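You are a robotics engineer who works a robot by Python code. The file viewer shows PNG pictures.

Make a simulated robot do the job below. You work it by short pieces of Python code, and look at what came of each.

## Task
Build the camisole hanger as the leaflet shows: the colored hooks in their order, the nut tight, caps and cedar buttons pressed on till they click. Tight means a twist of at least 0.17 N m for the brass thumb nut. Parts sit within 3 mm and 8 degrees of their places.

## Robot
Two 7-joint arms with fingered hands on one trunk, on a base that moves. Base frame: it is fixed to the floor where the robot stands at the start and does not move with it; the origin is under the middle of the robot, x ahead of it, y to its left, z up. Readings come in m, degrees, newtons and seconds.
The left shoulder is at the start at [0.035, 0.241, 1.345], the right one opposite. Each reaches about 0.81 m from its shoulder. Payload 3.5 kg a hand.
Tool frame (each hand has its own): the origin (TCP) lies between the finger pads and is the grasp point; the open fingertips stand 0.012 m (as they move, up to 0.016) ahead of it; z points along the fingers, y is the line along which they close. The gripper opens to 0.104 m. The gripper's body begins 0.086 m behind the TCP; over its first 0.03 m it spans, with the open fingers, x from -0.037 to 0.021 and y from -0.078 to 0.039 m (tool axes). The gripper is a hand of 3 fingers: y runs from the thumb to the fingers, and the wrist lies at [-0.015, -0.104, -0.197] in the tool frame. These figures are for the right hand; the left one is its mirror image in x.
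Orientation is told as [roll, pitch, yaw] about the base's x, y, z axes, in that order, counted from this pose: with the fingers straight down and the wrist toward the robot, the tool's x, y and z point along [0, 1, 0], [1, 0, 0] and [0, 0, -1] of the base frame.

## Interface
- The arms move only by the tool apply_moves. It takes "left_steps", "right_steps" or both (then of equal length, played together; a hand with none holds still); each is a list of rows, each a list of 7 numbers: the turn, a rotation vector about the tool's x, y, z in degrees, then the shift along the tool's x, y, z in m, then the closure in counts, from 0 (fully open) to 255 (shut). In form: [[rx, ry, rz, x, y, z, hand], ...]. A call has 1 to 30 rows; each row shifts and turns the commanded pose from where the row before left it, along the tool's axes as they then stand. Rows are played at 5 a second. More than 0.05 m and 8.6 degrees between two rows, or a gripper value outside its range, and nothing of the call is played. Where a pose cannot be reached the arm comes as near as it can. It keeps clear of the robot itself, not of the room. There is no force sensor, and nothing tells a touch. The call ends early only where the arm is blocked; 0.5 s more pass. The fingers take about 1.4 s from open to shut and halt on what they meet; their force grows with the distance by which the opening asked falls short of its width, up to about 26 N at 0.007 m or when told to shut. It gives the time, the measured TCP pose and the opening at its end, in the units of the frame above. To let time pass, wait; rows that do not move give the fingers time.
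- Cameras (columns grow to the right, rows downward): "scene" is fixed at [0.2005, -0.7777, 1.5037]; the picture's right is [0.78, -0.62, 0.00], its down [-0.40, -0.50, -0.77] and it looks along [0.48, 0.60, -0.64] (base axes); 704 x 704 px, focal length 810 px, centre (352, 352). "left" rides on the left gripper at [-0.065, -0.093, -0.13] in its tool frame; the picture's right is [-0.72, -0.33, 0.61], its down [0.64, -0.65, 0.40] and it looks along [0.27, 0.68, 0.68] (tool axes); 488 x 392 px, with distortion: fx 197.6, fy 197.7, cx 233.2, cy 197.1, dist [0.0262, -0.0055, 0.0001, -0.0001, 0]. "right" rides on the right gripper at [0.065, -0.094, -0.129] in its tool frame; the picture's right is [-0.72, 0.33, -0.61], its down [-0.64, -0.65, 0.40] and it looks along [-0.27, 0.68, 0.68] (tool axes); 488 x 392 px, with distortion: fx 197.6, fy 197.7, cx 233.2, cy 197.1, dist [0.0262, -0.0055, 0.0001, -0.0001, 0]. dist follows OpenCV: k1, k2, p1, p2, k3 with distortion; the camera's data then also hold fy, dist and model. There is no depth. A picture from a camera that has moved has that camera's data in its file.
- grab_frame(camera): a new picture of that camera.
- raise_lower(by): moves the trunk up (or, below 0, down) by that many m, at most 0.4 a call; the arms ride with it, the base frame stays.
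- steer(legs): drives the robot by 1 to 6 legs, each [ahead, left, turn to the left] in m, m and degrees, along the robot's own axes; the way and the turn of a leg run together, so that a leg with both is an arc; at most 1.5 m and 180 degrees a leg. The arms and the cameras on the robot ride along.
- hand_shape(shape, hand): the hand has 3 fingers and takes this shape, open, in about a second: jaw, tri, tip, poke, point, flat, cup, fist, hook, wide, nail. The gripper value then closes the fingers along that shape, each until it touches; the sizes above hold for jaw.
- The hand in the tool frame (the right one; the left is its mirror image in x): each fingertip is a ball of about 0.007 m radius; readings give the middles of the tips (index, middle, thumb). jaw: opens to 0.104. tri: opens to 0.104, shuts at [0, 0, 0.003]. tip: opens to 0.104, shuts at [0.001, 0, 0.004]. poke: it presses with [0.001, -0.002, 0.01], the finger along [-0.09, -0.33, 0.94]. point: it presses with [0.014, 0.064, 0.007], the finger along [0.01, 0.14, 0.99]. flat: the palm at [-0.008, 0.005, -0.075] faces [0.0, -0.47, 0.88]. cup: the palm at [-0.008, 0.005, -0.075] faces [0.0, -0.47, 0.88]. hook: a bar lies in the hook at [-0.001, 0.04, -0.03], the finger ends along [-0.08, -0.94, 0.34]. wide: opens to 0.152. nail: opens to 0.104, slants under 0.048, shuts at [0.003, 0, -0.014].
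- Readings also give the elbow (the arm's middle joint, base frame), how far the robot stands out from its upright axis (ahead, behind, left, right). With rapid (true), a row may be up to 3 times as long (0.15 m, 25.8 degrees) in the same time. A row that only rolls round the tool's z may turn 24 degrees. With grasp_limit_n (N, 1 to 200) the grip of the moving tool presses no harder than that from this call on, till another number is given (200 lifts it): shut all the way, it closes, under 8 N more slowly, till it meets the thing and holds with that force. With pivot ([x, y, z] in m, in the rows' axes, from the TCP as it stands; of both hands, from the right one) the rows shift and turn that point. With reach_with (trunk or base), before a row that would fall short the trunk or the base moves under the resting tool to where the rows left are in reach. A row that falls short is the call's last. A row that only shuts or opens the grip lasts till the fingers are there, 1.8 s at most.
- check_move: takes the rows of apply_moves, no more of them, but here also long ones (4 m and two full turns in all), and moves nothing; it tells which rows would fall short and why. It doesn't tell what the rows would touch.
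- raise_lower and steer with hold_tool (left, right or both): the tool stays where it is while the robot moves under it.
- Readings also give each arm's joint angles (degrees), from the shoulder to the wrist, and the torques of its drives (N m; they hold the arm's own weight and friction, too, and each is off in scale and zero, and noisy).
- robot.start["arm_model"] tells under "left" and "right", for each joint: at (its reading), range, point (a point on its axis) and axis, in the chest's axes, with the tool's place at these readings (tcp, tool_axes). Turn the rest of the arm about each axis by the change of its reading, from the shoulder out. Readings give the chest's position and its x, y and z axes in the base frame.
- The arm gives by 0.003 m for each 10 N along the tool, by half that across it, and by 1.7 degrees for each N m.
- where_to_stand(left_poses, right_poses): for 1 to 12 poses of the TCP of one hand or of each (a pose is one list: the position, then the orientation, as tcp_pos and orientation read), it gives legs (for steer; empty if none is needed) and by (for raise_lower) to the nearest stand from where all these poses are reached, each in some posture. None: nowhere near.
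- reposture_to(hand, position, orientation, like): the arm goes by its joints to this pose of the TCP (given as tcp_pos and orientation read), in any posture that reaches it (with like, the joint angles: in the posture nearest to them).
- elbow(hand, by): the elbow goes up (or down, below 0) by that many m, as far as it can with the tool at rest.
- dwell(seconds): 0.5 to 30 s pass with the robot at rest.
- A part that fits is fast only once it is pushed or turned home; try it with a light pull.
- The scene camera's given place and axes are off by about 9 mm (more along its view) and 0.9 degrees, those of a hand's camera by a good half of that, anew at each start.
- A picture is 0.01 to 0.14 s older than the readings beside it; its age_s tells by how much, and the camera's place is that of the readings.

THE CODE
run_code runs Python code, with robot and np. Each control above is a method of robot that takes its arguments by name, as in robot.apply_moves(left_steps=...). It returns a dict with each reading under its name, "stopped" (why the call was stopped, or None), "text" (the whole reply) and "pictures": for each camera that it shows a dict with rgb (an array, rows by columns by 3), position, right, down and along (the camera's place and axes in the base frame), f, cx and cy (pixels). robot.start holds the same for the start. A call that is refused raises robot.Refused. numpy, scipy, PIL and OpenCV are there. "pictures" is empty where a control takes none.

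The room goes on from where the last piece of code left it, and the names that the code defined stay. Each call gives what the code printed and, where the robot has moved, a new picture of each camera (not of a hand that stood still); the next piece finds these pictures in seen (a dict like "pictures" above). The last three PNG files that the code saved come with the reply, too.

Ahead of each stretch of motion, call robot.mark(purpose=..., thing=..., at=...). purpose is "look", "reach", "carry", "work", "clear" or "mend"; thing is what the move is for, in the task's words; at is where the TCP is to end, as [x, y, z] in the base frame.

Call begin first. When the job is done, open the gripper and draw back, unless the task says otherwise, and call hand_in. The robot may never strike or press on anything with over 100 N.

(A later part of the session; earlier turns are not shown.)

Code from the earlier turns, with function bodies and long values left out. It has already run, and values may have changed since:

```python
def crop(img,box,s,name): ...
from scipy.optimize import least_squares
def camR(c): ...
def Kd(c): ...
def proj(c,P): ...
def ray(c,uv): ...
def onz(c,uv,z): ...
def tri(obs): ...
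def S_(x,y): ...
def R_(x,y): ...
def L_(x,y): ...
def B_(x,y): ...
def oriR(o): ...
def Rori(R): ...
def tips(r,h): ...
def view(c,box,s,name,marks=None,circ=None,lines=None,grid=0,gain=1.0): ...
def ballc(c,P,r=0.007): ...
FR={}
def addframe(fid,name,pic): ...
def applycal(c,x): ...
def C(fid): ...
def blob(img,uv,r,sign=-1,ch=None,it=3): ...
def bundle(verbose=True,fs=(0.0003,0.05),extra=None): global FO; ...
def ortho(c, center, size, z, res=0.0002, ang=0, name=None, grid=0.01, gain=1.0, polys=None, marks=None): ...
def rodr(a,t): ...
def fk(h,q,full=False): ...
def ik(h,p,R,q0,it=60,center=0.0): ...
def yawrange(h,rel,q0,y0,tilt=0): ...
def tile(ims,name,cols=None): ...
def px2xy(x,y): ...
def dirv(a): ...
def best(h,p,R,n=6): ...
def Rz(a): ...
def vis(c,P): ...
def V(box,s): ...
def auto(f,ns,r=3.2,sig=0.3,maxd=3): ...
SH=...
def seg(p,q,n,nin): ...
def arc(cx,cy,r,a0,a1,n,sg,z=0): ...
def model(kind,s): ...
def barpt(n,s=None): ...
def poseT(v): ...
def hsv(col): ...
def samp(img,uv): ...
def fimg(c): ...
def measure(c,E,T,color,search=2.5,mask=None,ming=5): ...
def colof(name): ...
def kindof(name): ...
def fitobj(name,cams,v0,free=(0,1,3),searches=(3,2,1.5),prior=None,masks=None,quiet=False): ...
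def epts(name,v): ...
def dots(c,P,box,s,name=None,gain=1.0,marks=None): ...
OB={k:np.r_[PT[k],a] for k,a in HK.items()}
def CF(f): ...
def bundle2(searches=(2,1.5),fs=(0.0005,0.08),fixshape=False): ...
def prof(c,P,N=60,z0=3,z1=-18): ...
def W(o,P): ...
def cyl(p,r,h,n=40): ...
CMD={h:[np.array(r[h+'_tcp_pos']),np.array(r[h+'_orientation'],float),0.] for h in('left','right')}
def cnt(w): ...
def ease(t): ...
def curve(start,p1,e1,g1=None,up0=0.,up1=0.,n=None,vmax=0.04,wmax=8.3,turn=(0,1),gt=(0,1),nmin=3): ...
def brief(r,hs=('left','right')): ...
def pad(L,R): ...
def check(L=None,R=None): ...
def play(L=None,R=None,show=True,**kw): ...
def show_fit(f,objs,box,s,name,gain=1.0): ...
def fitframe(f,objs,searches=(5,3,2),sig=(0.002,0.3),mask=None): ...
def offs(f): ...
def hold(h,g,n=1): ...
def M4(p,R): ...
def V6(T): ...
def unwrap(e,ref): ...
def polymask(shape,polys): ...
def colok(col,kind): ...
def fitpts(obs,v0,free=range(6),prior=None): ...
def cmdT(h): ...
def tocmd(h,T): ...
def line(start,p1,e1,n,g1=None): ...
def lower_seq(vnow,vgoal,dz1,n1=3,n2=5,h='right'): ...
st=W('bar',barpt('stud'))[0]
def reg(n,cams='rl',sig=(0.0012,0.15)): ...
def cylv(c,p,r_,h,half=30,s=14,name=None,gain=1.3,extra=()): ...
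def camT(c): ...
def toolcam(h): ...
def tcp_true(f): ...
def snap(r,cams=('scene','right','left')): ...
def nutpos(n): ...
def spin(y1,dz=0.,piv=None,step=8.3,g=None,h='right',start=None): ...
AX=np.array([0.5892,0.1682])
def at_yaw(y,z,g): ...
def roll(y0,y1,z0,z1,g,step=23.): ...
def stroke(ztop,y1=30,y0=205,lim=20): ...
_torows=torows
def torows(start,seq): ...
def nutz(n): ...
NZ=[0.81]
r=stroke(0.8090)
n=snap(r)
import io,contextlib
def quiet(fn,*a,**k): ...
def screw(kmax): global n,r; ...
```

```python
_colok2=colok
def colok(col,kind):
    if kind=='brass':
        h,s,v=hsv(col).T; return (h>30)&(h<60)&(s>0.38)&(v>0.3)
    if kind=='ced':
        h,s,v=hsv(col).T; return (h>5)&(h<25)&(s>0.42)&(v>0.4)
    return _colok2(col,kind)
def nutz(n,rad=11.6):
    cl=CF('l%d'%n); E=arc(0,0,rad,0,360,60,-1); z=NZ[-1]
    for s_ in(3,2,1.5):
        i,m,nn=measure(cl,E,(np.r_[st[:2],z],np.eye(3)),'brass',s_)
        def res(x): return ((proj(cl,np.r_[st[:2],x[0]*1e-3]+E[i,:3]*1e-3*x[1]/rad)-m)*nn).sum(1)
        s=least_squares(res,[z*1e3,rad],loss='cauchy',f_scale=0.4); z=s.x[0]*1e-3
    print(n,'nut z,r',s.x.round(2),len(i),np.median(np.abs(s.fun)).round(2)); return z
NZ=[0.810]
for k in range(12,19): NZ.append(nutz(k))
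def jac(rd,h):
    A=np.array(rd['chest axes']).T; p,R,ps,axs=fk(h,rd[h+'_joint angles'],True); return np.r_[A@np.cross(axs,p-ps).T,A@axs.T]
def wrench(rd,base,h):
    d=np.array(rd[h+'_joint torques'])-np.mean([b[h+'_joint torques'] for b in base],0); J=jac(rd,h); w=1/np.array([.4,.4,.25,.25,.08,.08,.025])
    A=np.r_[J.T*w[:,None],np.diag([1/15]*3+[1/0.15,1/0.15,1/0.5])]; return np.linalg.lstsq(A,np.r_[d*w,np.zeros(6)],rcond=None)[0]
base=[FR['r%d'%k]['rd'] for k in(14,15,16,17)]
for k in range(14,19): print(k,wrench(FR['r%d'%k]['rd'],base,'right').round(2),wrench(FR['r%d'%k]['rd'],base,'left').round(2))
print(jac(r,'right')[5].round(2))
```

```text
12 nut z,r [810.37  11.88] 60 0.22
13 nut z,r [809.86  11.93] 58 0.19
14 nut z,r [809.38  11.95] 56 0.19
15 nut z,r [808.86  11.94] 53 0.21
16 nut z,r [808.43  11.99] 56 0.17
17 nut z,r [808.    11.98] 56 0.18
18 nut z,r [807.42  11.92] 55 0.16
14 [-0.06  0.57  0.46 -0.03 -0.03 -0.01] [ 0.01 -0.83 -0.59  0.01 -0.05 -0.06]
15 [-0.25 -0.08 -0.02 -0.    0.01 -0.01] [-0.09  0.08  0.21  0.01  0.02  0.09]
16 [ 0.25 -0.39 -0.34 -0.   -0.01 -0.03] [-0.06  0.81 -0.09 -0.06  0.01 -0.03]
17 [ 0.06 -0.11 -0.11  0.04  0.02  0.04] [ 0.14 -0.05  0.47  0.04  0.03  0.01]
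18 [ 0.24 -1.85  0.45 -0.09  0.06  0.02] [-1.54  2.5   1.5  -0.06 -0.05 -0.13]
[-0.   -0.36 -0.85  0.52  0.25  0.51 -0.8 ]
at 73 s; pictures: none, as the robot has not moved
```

```python
AX=AX+[0,0.0003]
def screw(kmax):
    global r,n
    for i in range(kmax):
        r=quiet(stroke,NZ[-1]-0.0002); n=snap(r); quiet(reg,n); z=nutz(n); NZ.append(z); w=wrench(r,base,'right')
        print('  tq',r['right_joint torques'],'ori',r['right_orientation'],r['right_tcp_pos'],'tips',r['right_fingertips'],'\n  ',w.round(2),wrench(r,base,'left').round(2),r['stopped'])
        if NZ[-2]-z<0.0003 or abs(w[5])>0.12 or r['stopped']: break
    p=np.r_[st[:2],z]; cylv(CF('r%d'%n),p,0.012,0.010,35,10,'a.png'); cylv(CF('l%d'%n),p,0.012,0.010,45,10,'b.png')
screw(5)
```

```text
19 nut z,r [806.95  11.94] 54 0.17
  tq [9.53, -0.61, 3.68, 4.81, -0.75, 0.58, 0.1] ori [0.0, -0.3, 30.0] [0.5904, 0.1691, 0.8074] tips [[0.01, 0.0142, 0.004], [-0.0109, 0.014, 0.0029], [0.0005, -0.0165, 0.0024]] 
   [ 0.51  0.7   1.   -0.08  0.02  0.06] [-0.4  -0.6   0.47 -0.03  0.02 -0.14] None
20 nut z,r [806.45  11.96] 54 0.15
  tq [9.39, -0.89, 3.33, 4.93, -0.6, 0.63, 0.12] ori [0.1, 0.1, 29.6] [0.589, 0.1692, 0.8066] tips [[0.0084, 0.014, 0.0033], [-0.0089, 0.0144, 0.003], [-0.0002, -0.0167, 0.0027]] 
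   [-0.22  1.04  0.88 -0.08  0.    0.05] [-0.15 -0.73  1.15  0.01  0.01  0.01] None
21 nut z,r [806.15  11.97] 54 0.19
  tq [9.79, -1.22, 3.61, 4.98, -0.71, 0.85, 0.28] ori [0.3, -0.1, 30.2] [0.5898, 0.1689, 0.8065] tips [[0.0104, 0.0152, 0.0046], [-0.0091, 0.0115, 0.0026], [-0.0049, -0.0148, 0.0024]] 
   [ 0.48  2.41  0.69 -0.07  0.01 -0.09] [-0.24 -1.85  0.23 -0.06  0.01 -0.04] None
box [183, 198, 253, 268]
box [337, 38, 427, 128]
at 92 s; pictures: scene, a.png, b.png
```

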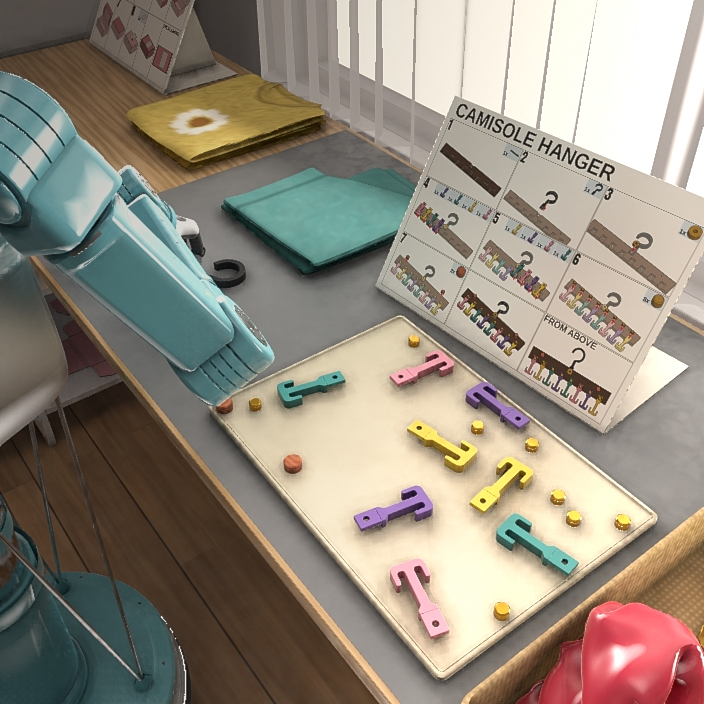

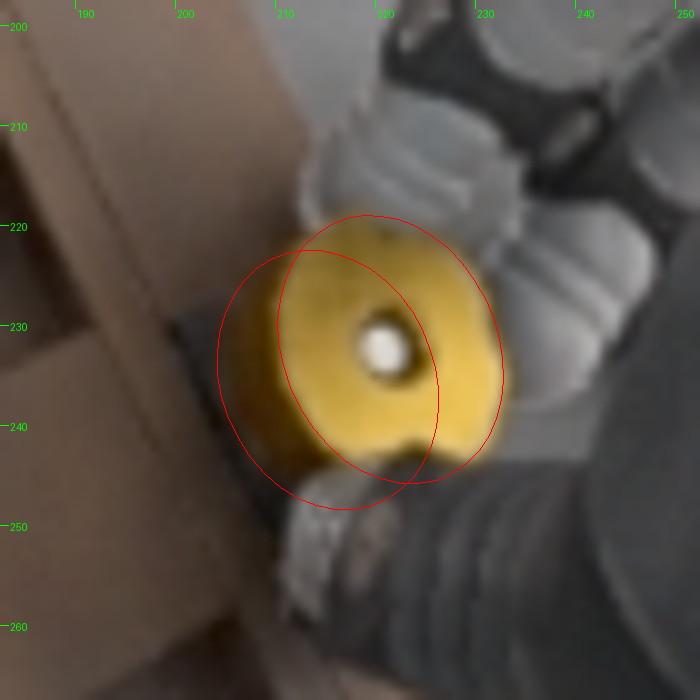

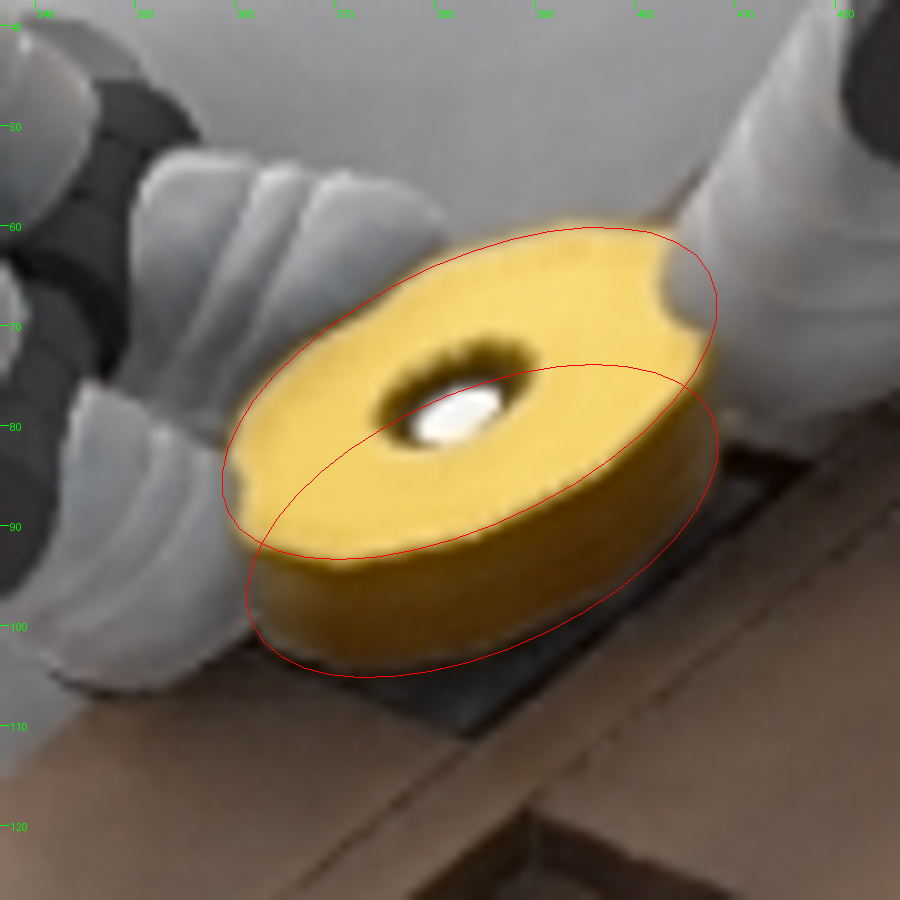

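```python
robot.mark(purpose='work',thing='brass thumb nut',at=[0.589,0.170,0.805])
z=0.8051; go=cnt(0.034); yc=CMD['right'][1][2]
s=hold('right',go)+[at_yaw(yc,z,go)]+roll(yc,75,z,z,go); s+=[[s[-1][0],s[-1][1],255]]
r=play(None,s,grasp_limit_n=200); b0=[r]; print(r['left_joint torques'])
for y in(60,45,30):
    r=play(None,line(CMD['right'],CMD['right'][0],[0,0,y],3),show=False)
    print(y,r['right_orientation'],r['right_joint torques'],r['right_fingertips'],'\n  R',wrench(r,b0,'right').round(2),'L',wrench(r,b0,'left').round(2),r['left_joint torques'])
    n=snap(r); quiet(reg,n); NZ.append(nutz(n))
    if abs(wrench(r,b0,'right')[5])>0.4: break
print(wrench(r,base,'right').round(2))
p=np.r_[st[:2],NZ[-1]]; cylv(CF('r%d'%n),p,0.012,0.010,35,10,'a.png'); cylv(CF('l%d'%n),p,0.012,0.010,45,10,'b.png')
```

```text
t 95.8 stopped None chest [0.2006, 0.0683, 1.2208]
right [0.5896, 0.1692, 0.8069] [0.1, -0.1, 74.7] w 0.0164 err mm [0.4 0.7 1.8] [ 0.1  0.1 -0.3] 
  q [37.7, 37.4, -58.8, 109.2, 37.8, -57.0, 12.8] elbow [0.5343, -0.2106, 1.01] 
  tips [[0.0086, 0.0163, 0.0035], [-0.0096, 0.0132, 0.0031], [0.0004, -0.0174, 0.0031]] 
  tq [8.24, 1.6, 4.37, 3.92, 0.0, 0.86, 0.13]
[9.26, -2.03, 2.5, 5.01, 0.2, 0.68, 0.06]
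60 [0.0, 0.0, 59.9] [8.89, 0.59, 4.55, 3.92, -0.45, 0.87, 0.24] [[0.0091, 0.0152, 0.0039], [-0.0095, 0.0113, 0.0029], [-0.0037, -0.0148, 0.0021]] 
  R [ 0.54  1.75 -0.24 -0.17 -0.23 -0.31] L [-0.29 -1.83  0.01  0.16  0.07  0.15] [8.93, -3.33, 1.86, 5.11, 0.38, 0.57, 0.15]
22 nut z,r [806.2   11.95] 57 0.31
45 [-0.1, 0.0, 45.0] [7.85, -1.17, 2.65, 4.35, 0.2, 1.17, 0.37] [[0.0091, 0.0152, 0.0039], [-0.0087, 0.0086, 0.0015], [-0.0037, -0.0148, 0.0021]] 
  R [-2.7   4.19 -1.94 -0.22 -0.35 -0.39] L [-0.39 -2.83  0.44  0.05 -0.01  0.07] [8.73, -3.49, 1.58, 5.62, 0.73, 0.81, 0.19]
23 nut z,r [806.09  11.92] 57 0.33
30 [-0.3, -0.1, 29.9] [7.93, -1.7, 1.95, 4.97, 0.15, 0.91, 0.21] [[0.0077, 0.0079, 0.0016], [-0.0087, 0.0036, -0.0003], [0.0017, 0.0006, -0.0014]] 
  R [-5.19  2.26  1.27 -0.35 -0.57 -0.38] L [ 2.09 -2.42 -0.88  0.15  0.03  0.19] [9.37, -3.7, 1.78, 5.23, 0.37, 1.0, 0.22]
24 nut z,r [802.37  11.27] 11 0.18
[-2.56  2.88 -1.53 -0.02  0.    0.06]
box [181, 195, 251, 265]
box [335, 41, 425, 131]
at 99 s; pictures: scene, right, a.png, b.png
```

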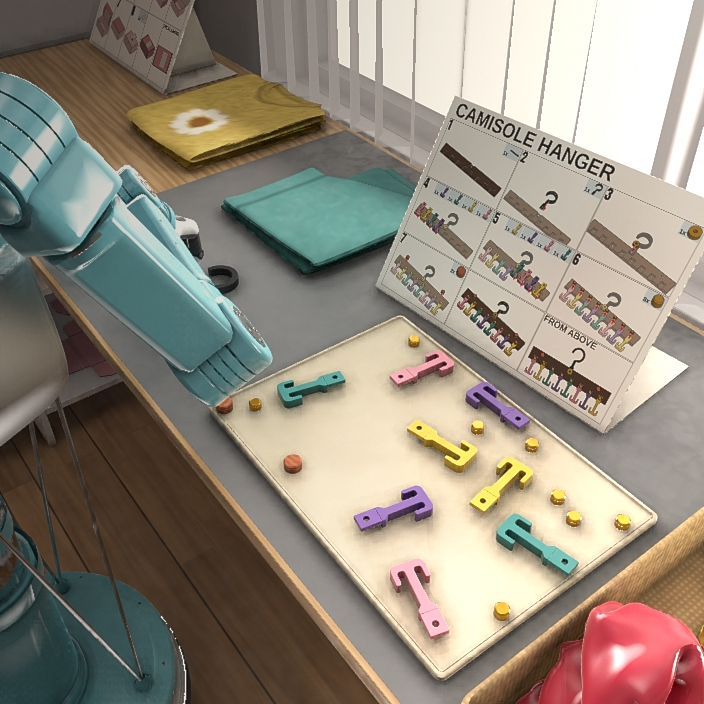

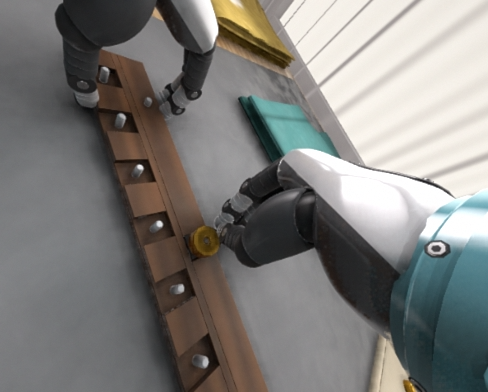

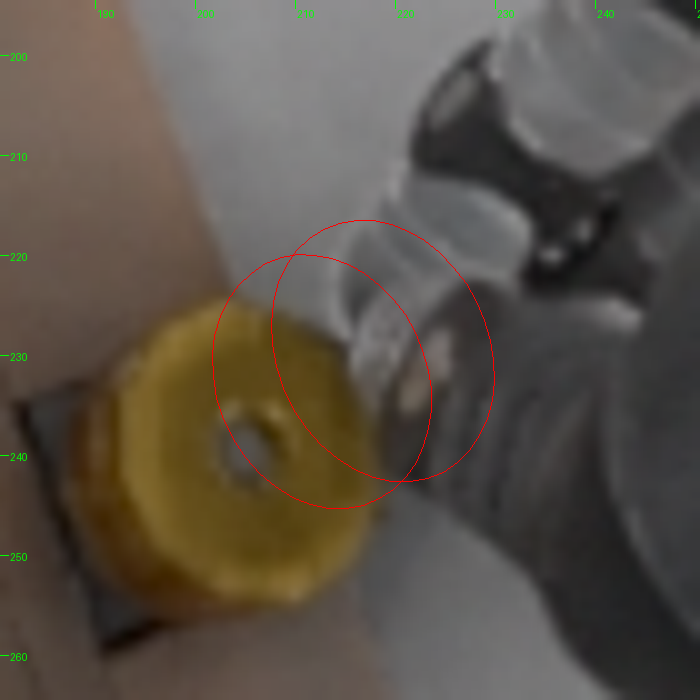

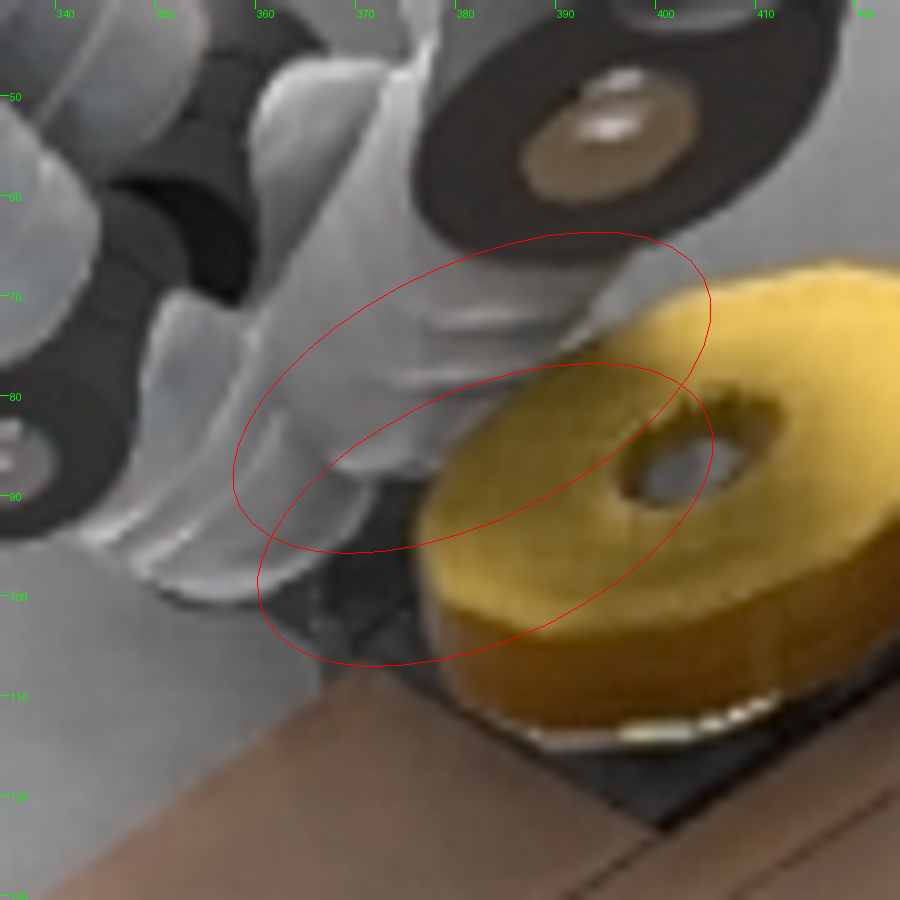

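```python
def facet(n,stxy,z=0.8062,N=12):
    cl=CF('l%d'%n); E=arc(0,0,11.9,0,360,144,-1)
    i,m,nn=measure(cl,E,(np.r_[stxy,z],np.eye(3)),'brass',1.5)
    P=onz(cl,m,z)[:,:2]-stxy; a=np.arctan2(P[:,1],P[:,0]); rr=np.hypot(*P.T)*1e3; out=[]
    for K in N if hasattr(N,'__len__') else [N]:
        A=np.c_[np.ones(len(a)),np.cos(a),np.sin(a),np.cos(2*a),np.sin(2*a),np.cos(K*a),np.sin(K*a)]
        s=least_squares(lambda x:A@x-rr,np.r_[11.9,np.zeros(6)],loss='cauchy',f_scale=0.15); x=s.x
        out.append((K,round(np.hypot(x[5],x[6]),3),round(np.degrees(np.arctan2(x[6],x[5]))/K%(360/K),1)))
    return out
b24=fitobj('bar',[C('l24')],np.r_[0.562,0.171,0.7935,-4,0,0],free=range(6),searches=(8,5,3,2,1.5))
for k in range(13,24):
    b=quiet(fitobj,'bar',[C('l%d'%k)],np.r_[OB['bar'],0,0],free=range(6),searches=(6,4,2,1.5))
    rd=FR['l%d'%k]['rd']; print(k,'bar',b[:2].round(4),b[3].round(2),'facet',facet(k,st[:2],NZ[k-11],[10,12,16]),rd['left_orientation'],rd['left_fingertips'])
print(r['left_fingertips'])
dots(C('l24'),epts('bar',b24),(170,20,488,330),4.5,'a.png')
```

```text
bar fit [0.5614 0.1745 0.7934] [-4.23  0.08  3.15] n [59] mad px 0.39 sd [0.21 0.07 0.28 0.13 0.16 0.36]
13 bar [0.5751 0.1696] 0.49 facet [(10, np.float64(0.104), np.float64(20.6)), (12, np.float64(0.143), np.float64(10.9)), (16, np.float64(0.045), np.float64(7.3))] [-0.2, 0.0, -0.5] [[-0.0058, 0.0322, 0.0045], [0.0095, 0.0324, 0.0046], [-0.0011, -0.0332, 0.0029]]
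14 bar [0.5757 0.1704] 0.73 facet [(10, np.float64(0.079), np.float64(0.2)), (12, np.float64(0.148), np.float64(17.6)), (16, np.float64(0.033), np.float64(17.4))] [-0.2, -0.1, -0.3] [[-0.0058, 0.0322, 0.0045], [0.0113, 0.0318, 0.0041], [-0.0001, -0.0335, 0.0028]]
15 bar [0.575  0.1694] 0.61 facet [(10, np.float64(0.073), np.float64(12.9)), (12, np.float64(0.127), np.float64(28.4)), (16, np.float64(0.035), np.float64(18.7))] [-0.1, 0.0, -0.5] [[-0.0058, 0.0322, 0.0045], [0.0101, 0.0319, 0.0041], [-0.0012, -0.0331, 0.0029]]
16 bar [0.5743 0.1696] 0.35 facet [(10, np.float64(0.038), np.float64(18.0)), (12, np.float64(0.131), np.float64(5.1)), (16, np.float64(0.01), np.float64(18.5))] [-0.2, -0.1, -0.4] [[-0.0058, 0.0322, 0.0045], [0.0101, 0.0319, 0.0041], [-0.0009, -0.0333, 0.003]]
17 bar [0.5745 0.1699] 0.56 facet [(10, np.float64(0.026), np.float64(23.4)), (12, np.float64(0.138), np.float64(12.0)), (16, np.float64(0.012), np.float64(3.3))] [-0.3, -0.2, -0.4] [[-0.0053, 0.0315, 0.0043], [0.011, 0.0318, 0.0036], [-0.0009, -0.0333, 0.003]]
18 bar [0.5748 0.1684] 0.8 facet [(10, np.float64(0.076), np.float64(3.0)), (12, np.float64(0.15), np.float64(20.8)), (16, np.float64(0.036), np.float64(6.0))] [-0.2, 0.0, -0.3] [[-0.0067, 0.0323, 0.0038], [0.0122, 0.0318, 0.0046], [-0.0009, -0.0333, 0.003]]
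19 bar [0.5755 0.1698] 0.68 facet [(10, np.float64(0.071), np.float64(11.6)), (12, np.float64(0.159), np.float64(28.6)), (16, np.float64(0.046), np.float64(16.2))] [-0.2, 0.0, -0.2] [[-0.0067, 0.0323, 0.0038], [0.0112, 0.0316, 0.0038], [-0.0009, -0.0333, 0.003]]
20 bar [0.5756 0.1695] 0.88 facet [(10, np.float64(0.063), np.float64(15.4)), (12, np.float64(0.132), np.float64(4.2)), (16, np.float64(0.016), np.float64(17.1))] [-0.2, 0.1, -0.4] [[-0.0053, 0.0326, 0.0045], [0.0112, 0.0316, 0.0038], [-0.0007, -0.0335, 0.0023]]
21 bar [0.5729 0.1708] 0.14 facet [(10, np.float64(0.024), np.float64(5.3)), (12, np.float64(0.159), np.float64(21.4)), (16, np.float64(0.033), np.float64(0.4))] [-0.2, -0.2, -0.3] [[-0.0053, 0.0326, 0.0045], [0.0112, 0.0316, 0.0038], [0.0011, -0.0332, 0.0028]]
22 bar [0.5723 0.1705] 0.05 facet [(10, np.float64(0.049), np.float64(31.9)), (12, np.float64(0.175), np.float64(22.4)), (16, np.float64(0.01), np.float64(4.9))] [-0.2, -0.1, -0.5] [[-0.0053, 0.0326, 0.0045], [0.0112, 0.0316, 0.0038], [0.0003, -0.0326, 0.0026]]
23 bar [0.5719 0.1708] -0.25 facet [(10, np.float64(0.068), np.float64(27.3)), (12, np.float64(0.161), np.float64(22.0)), (16, np.float64(0.009), np.float64(9.1))] [-0.1, 0.0, -0.4] [[-0.0053, 0.0326, 0.0045], [0.0112, 0.0316, 0.0038], [0.0003, -0.0326, 0.0026]]
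[[-0.0046, 0.0309, 0.0041], [0.0108, 0.033, 0.0039], [0.0045, -0.0329, 0.0029]]
at 99 s; pictures: a.png
```

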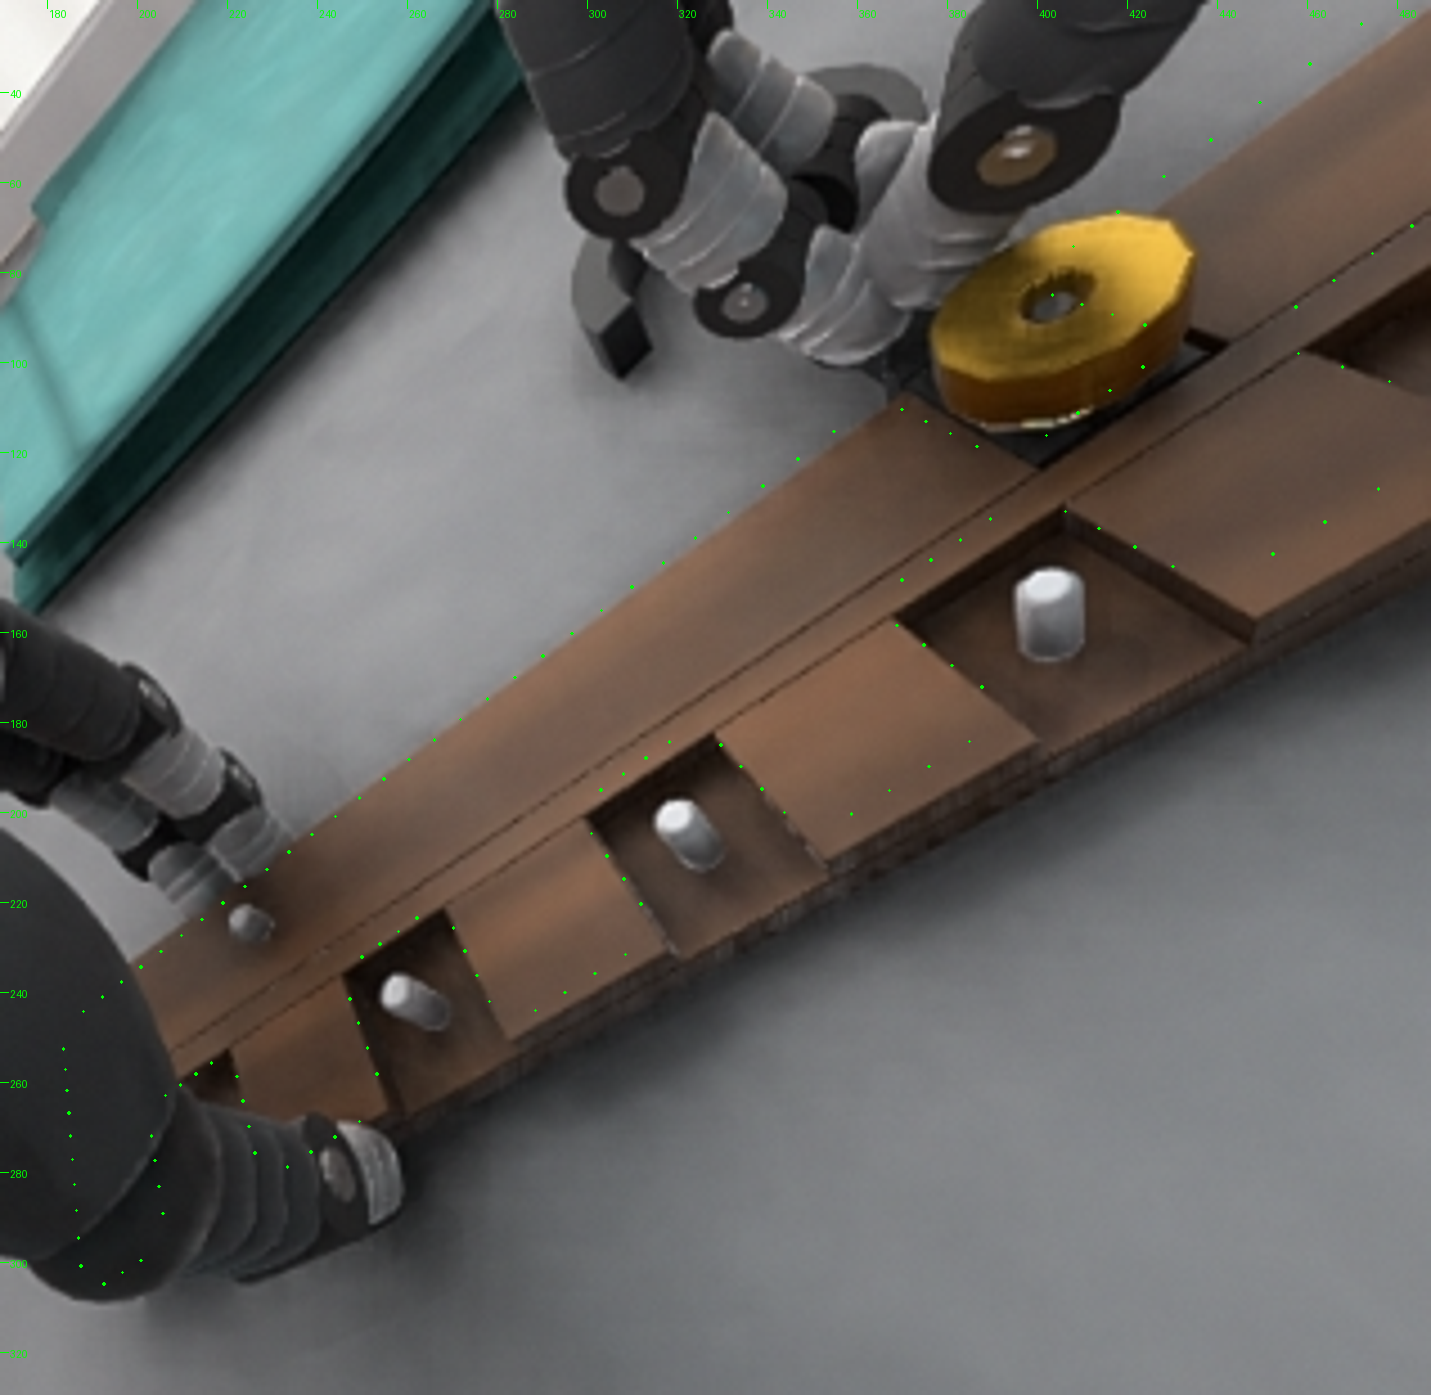

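```python
robot.mark(purpose='mend',thing='brass thumb nut',at=[0.589,0.170,0.83])
s=line(CMD['right'],CMD['right'][0]+[0.002,0,0.024],[0,0,40],3)
r=play(None,s,show=False)
r=robot.hand_shape(shape='jaw',hand='right'); CMD['right'][2]=0
p=CMD['right'][0]; go=cnt(0.036)
ys=np.r_[50,np.arange(72,190,22),195]
s=[[p.copy(),np.array([0,0,float(y)]),go] for y in ys]
r=play(None,s); n=snap(r); print(n)
b=fitobj('bar',[C('l%d'%n)],np.r_[0.570,0.171,0.7935,-1.5,0,0],free=(0,1,3),searches=(10,8,5,3,2,1.5))
b=fitobj('bar',[C('l%d'%n)],b,free=range(6),searches=(3,2,1.5)); print(r['left_fingertips'],r['left_joint torques'])
dots(C('l%d'%n),epts('bar',b),(170,20,488,330),4,'a.png')
```

```text
t 103.1 stopped None chest [0.2008, 0.0685, 1.2206]
right [0.592, 0.1698, 0.8298] [-0.4, 0.0, -165.1] w 0.0366 err mm [0.8 1.3 0.7] [ 0.4  0.1 -0.1] 
  q [67.0, 12.3, -73.7, 58.9, 92.0, -102.5, -121.2] elbow [0.5802, -0.0414, 1.0739] 
  tips [[0.0058, 0.0247, 0.0033], [-0.0108, 0.0248, 0.0035], [0.0001, -0.0242, 0.0035]] 
  tq [14.65, -0.99, 4.07, 2.56, 0.34, -0.41, 0.15]
25
bar fit [0.5673 0.1715 0.7935] [-2.28  0.    0.  ] n [91] mad px 0.21 sd [0.06 0.05 0.04]
bar fit [0.5668 0.1718 0.7943] [-2.17  0.09  0.16] n [87] mad px 0.07 sd [0.09 0.05 0.12 0.07 0.1  0.13]
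[[-0.0064, 0.0313, 0.004], [0.0119, 0.0317, 0.004], [0.0007, -0.0332, 0.0028]] [8.97, -1.52, 2.62, 4.61, 0.05, 0.5, -0.05]
at 103 s; pictures: scene, right, a.png
```

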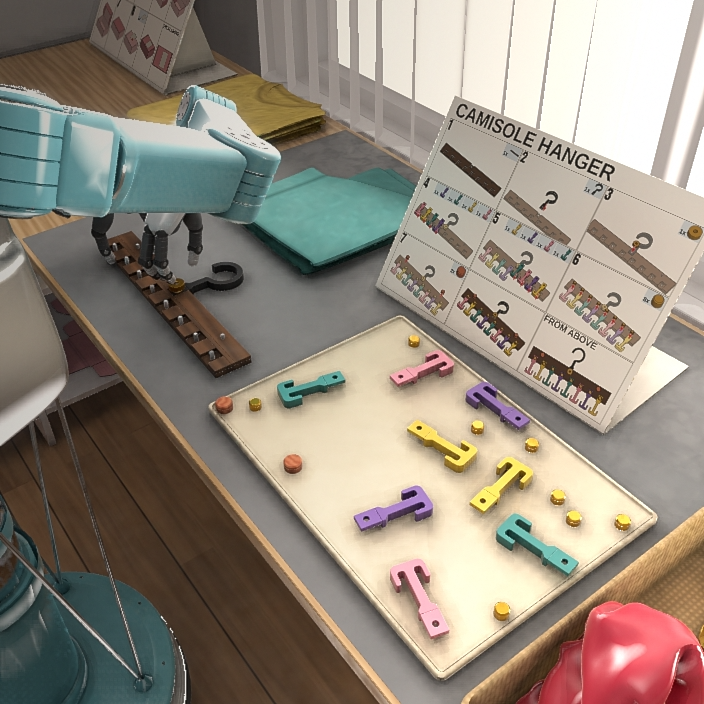

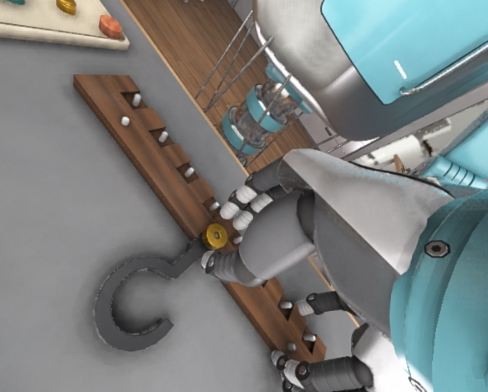

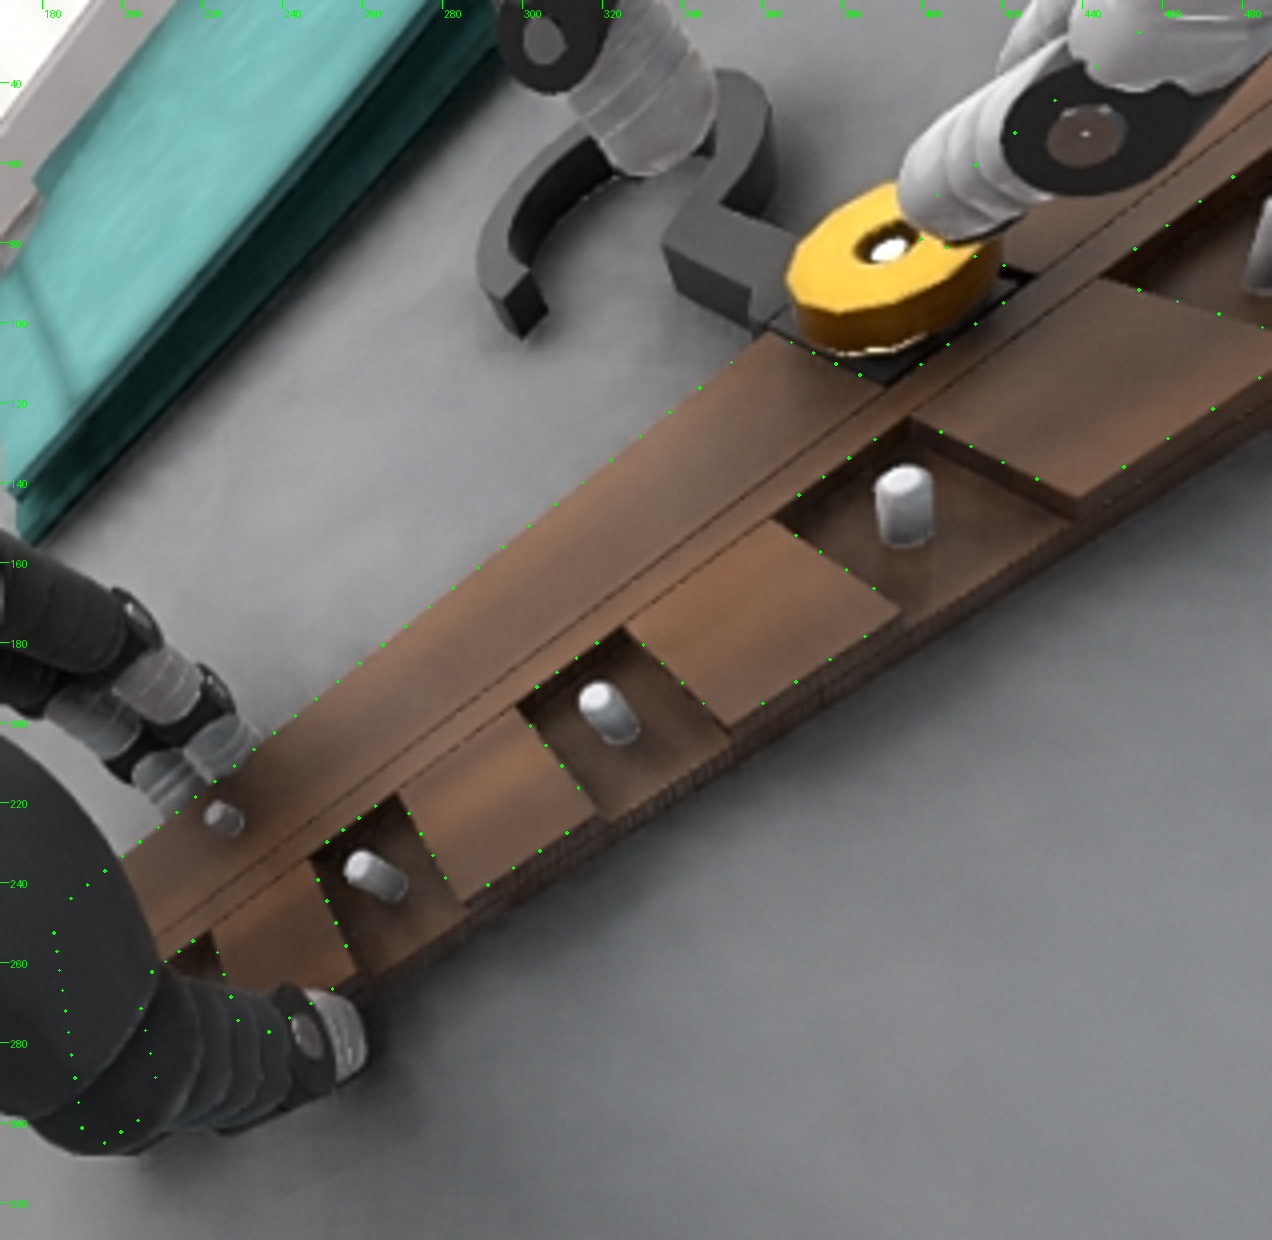

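```python
OB['bar']=np.array([0.5665,0.1720,SH['zb']*1e-3,-2.17]); reg(25); st=W('bar',barpt('stud'))[0]; o=offs('r25'); print(st,o, facet(25,st[:2]))
AX=st[:2]-o[0][:2]*[0.7,1]; PIV=np.array([-0.003,0.001,0])
robot.mark(purpose='work',thing='brass thumb nut',at=[float(st[0]),float(st[1]),0.805])
t1=at_yaw(190,0.8049,go)
s=curve(CMD['right'],t1[0],190,up1=0.014,nmin=4); s+=[[s[-1][0],s[-1][1],255]]
r=play(None,s,grasp_limit_n=200); b0=[r]; print(r['left_joint torques'])
def twist(y):
    global r,n
    t1=at_yaw(y,0.8049,255); r=play(None,line(CMD['right'],t1[0],t1[1],2),show=False)
    print(y,r['right_tcp_pos'],r['right_orientation'],r['right_joint torques'],r['right_fingertips'],'\n  R',wrench(r,b0,'right').round(2),'L',wrench(r,b0,'left').round(2),r['left_joint torques'])
    n=snap(r); b=quiet(fitobj,'bar',[C('l%d'%n)],np.r_[OB['bar'],0,0],free=range(6),searches=(6,4,2,1.5)); OB['bar']=np.r_[b[:2],SH['zb']*1e-3,b[3]]; quiet(reg,n); s_=W('bar',barpt('stud'))[0]
    pT,RT=tcp_true('r%d'%n); print('  ',n,'bar',OB['bar'].round(4),'facet',facet(n,s_[:2]),'nut in hand',(RT.T@(s_-pT)*1e3).round(1))
    p=np.r_[s_[:2],0.8062]; quiet(cylv,CF('r%d'%n),p,0.012,0.010,35,10,'a.png'); quiet(cylv,CF('l%d'%n),p,0.012,0.010,45,10,'b.png')
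twist(180); twist(170)
```

```text
r25 frame corr cam [ 2.44 -1.94  1.65 -0.44  0.04  0.46] world mm [-3.33  0.09  1.17] n 169 mad 0.18
l25 frame corr cam [ 0.58  0.88  0.44  0.05 -0.01 -0.06] world mm [-0.46  0.27 -1.01] n 88 mad 0.07
[0.58172846 0.17142297 0.80311508] (array([-0.00187223,  0.00199285,  0.00109458]), array([-0.17789715,  0.19336185, -0.65596142])) [(12, np.float64(0.155), np.float64(19.6))]
t 106.3 stopped None chest [0.2007, 0.0685, 1.2206]
right [0.5858, 0.1684, 0.8064] [-0.2, 0.3, -170.4] w 0.0208 err mm [1.3 1.8 1.5] [ 0.2 -0.3 -0.4] 
  q [64.0, 13.0, -73.1, 58.9, 90.8, -98.4, -118.2] elbow [0.5766, -0.0541, 1.0623] 
  tips [[0.0065, 0.0198, 0.0031], [-0.0109, 0.0211, 0.0038], [0.0013, -0.0135, 0.003]] 
  tq [11.25, -1.42, 3.18, 2.1, 0.58, -0.32, 0.11]
[8.78, -1.97, 2.55, 5.25, 0.04, 0.63, 0.13]
180 [0.5846, 0.167, 0.8049] [0.0, 0.0, 179.9] [13.02, -1.35, 4.95, 3.2, 0.86, 0.32, 0.15] [[0.0062, 0.0184, 0.0031], [-0.0113, 0.0201, 0.0036], [-0.001, -0.011, 0.0016]] 
  R [ 1.13  2.29  3.52  0.12 -0.07 -0.22] L [ 1.03 -0.5   0.56 -0.08  0.1  -0.02] [9.75, -2.51, 2.56, 5.39, 0.23, 0.82, 0.2]
   26 bar [ 0.5649  0.1714  0.7935 -2.949 ] facet [(12, np.float64(0.109), np.float64(19.0))] nut in hand [-3.6  4.8  2.6]
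170 [0.5829, 0.1673, 0.8054] [0.2, -0.1, 170.2] [14.08, -1.74, 5.43, 2.75, 0.76, 0.8, 0.12] [[0.0068, 0.0174, 0.0015], [-0.0108, 0.0215, 0.0038], [-0.0032, -0.0109, 0.0017]] 
  R [ 2.7   3.91  3.43  0.08 -0.02 -0.26] L [ 1.49 -1.76 -0.76 -0.05  0.11 -0.  ] [9.1, -3.17, 2.0, 5.16, 0.44, 0.81, 0.23]
   27 bar [ 0.5636  0.1728  0.7935 -3.5122] facet [(12, np.float64(0.124), np.float64(18.0))] nut in hand [-4.6  5.1  2.7]
at 108 s; pictures: scene, right, a.png, b.png
```

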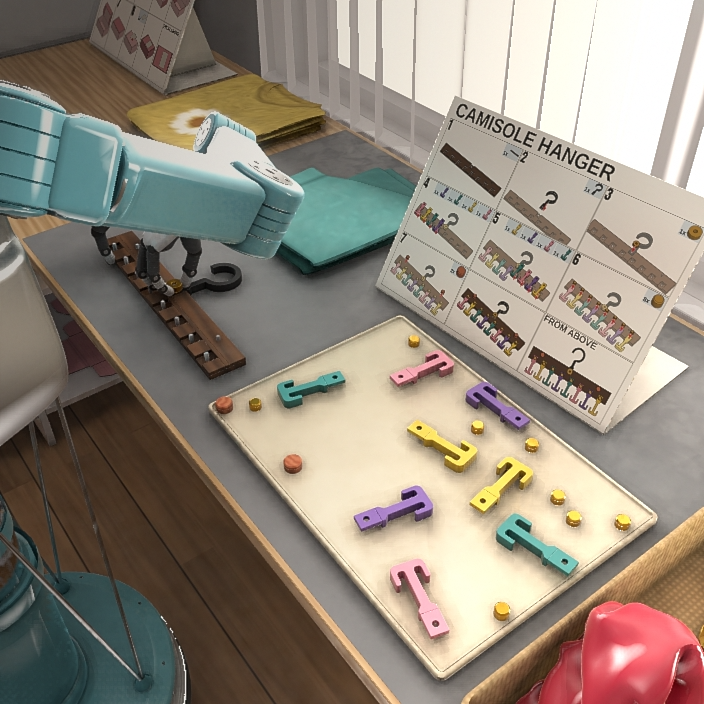

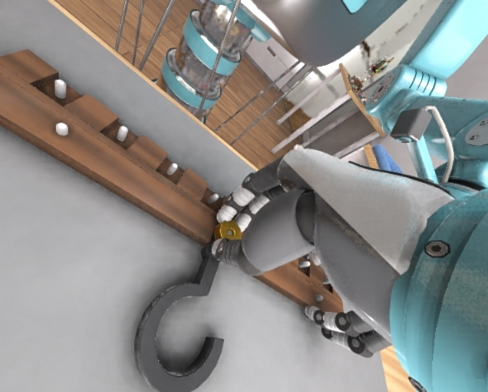

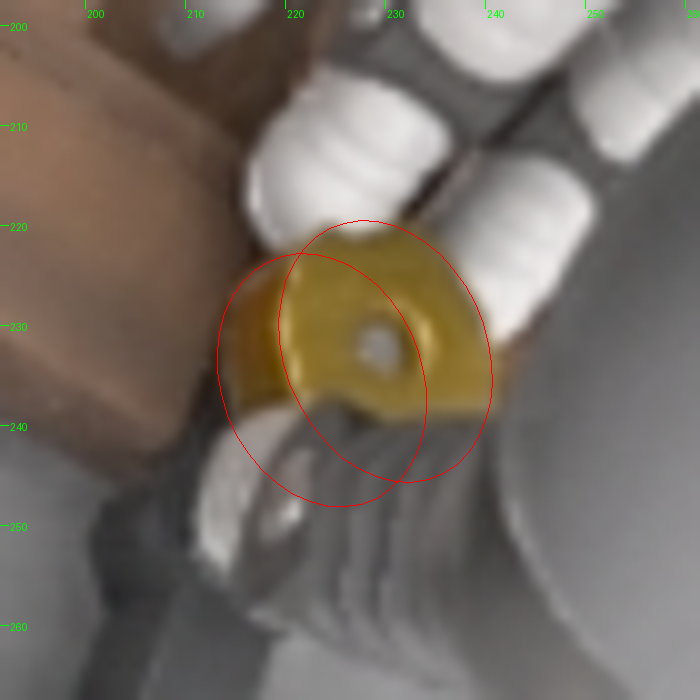

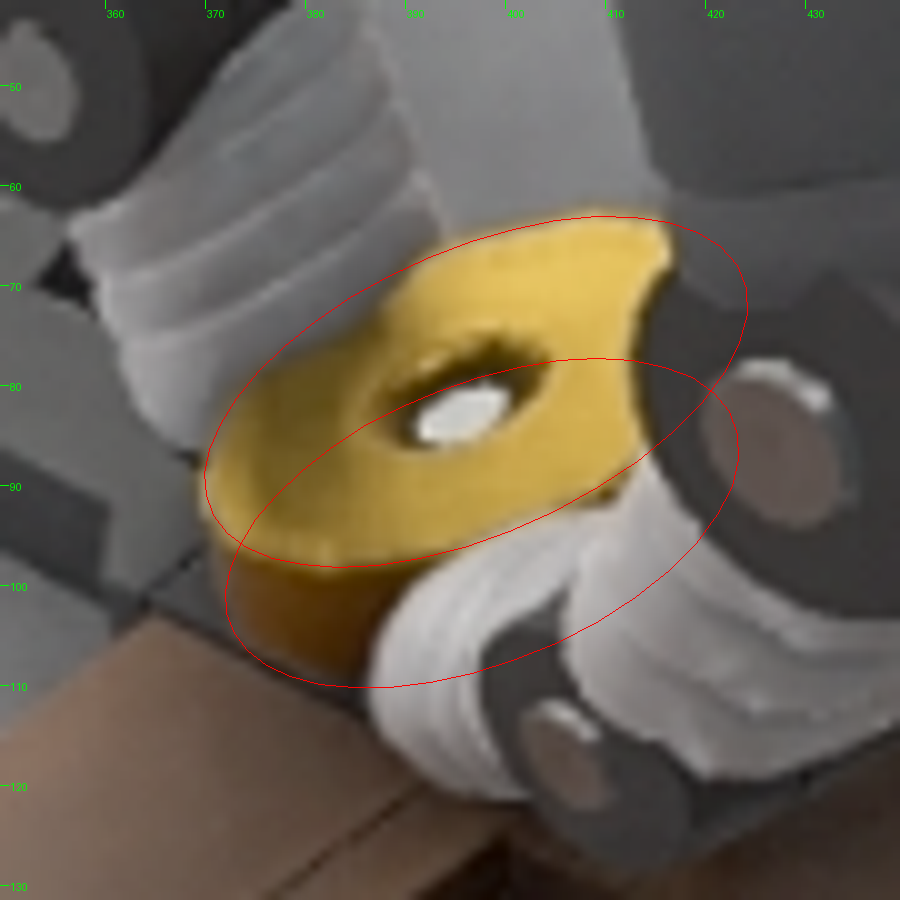

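```python
twist(160)
```

```text
160 [0.5841, 0.1684, 0.8057] [0.0, -0.2, 159.6] [12.45, 0.68, 4.69, 3.07, 0.52, -0.03, 0.18] [[0.0045, 0.0125, 0.002], [-0.0109, 0.0069, -0.0004], [0.0055, 0.0069, -0.004]] 
  R [ 1.68 -0.97  3.6   0.22 -0.14 -0.26] L [-0.11  1.26  0.64  0.02  0.08 -0.02] [9.16, -2.02, 3.23, 5.06, -0.22, 0.49, 0.06]
Traceback (most recent call last):
  File "code50", line 13, in twist
    pT,RT=tcp_true('r%d'%n); print('  ',n,'bar',OB['bar'].round(4),'facet',facet(n,s_[:2]),'nut in hand',(RT.T@(s_-pT)*1e3).round(1))
                                                                           ~~~~~^^^^^^^^^^
  File "code48", line 5, in facet
    P=onz(cl,m,z)[:,:2]-stxy; a=np.arctan2(P[:,1],P[:,0]); rr=np.hypot(*P.T)*1e3; out=[]
      ~~~^^^^^^^^
  File "code2", line 16, in onz
    v=ray(c,uv); t=(z-c['position'][2])/v[:,2]; return c['position']+v*t[:,None]
  File "code2", line 13, in ray
    K,d=Kd(c); p=cv2.undistortPoints(np.array(uv,float).reshape(-1,1,2),K,d).reshape(-1,2)
                 ~~~~~~~~~~~~~~~~~~~^^^^^^^^^^^^^^^^^^^^^^^^^^^^^^^^^^^^^^^^
cv2.error: OpenCV(4.12.0) /io/opencv/modules/calib3d/src/undistort.dispatch.cpp:347: error: (-215:Assertion failed) CV_IS_MAT(_src) && CV_IS_MAT(_dst) && (_src->rows == 1 || _src->cols == 1) && (_dst->rows == 1 || _dst->cols == 1) && _src->cols + _src->rows - 1 == _dst->rows + _dst->cols - 1 && (CV_MAT_TYPE(_src->type) == CV_32FC2 || CV_MAT_TYPE(_src->type) == CV_64FC2) && (CV_MAT_TYPE(_dst->type) == CV_32FC2 || CV_MAT_TYPE(_dst->type) == CV_64FC2) in function 'cvUndistortPointsInternal'
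at 109 s; pictures: scene, right
```

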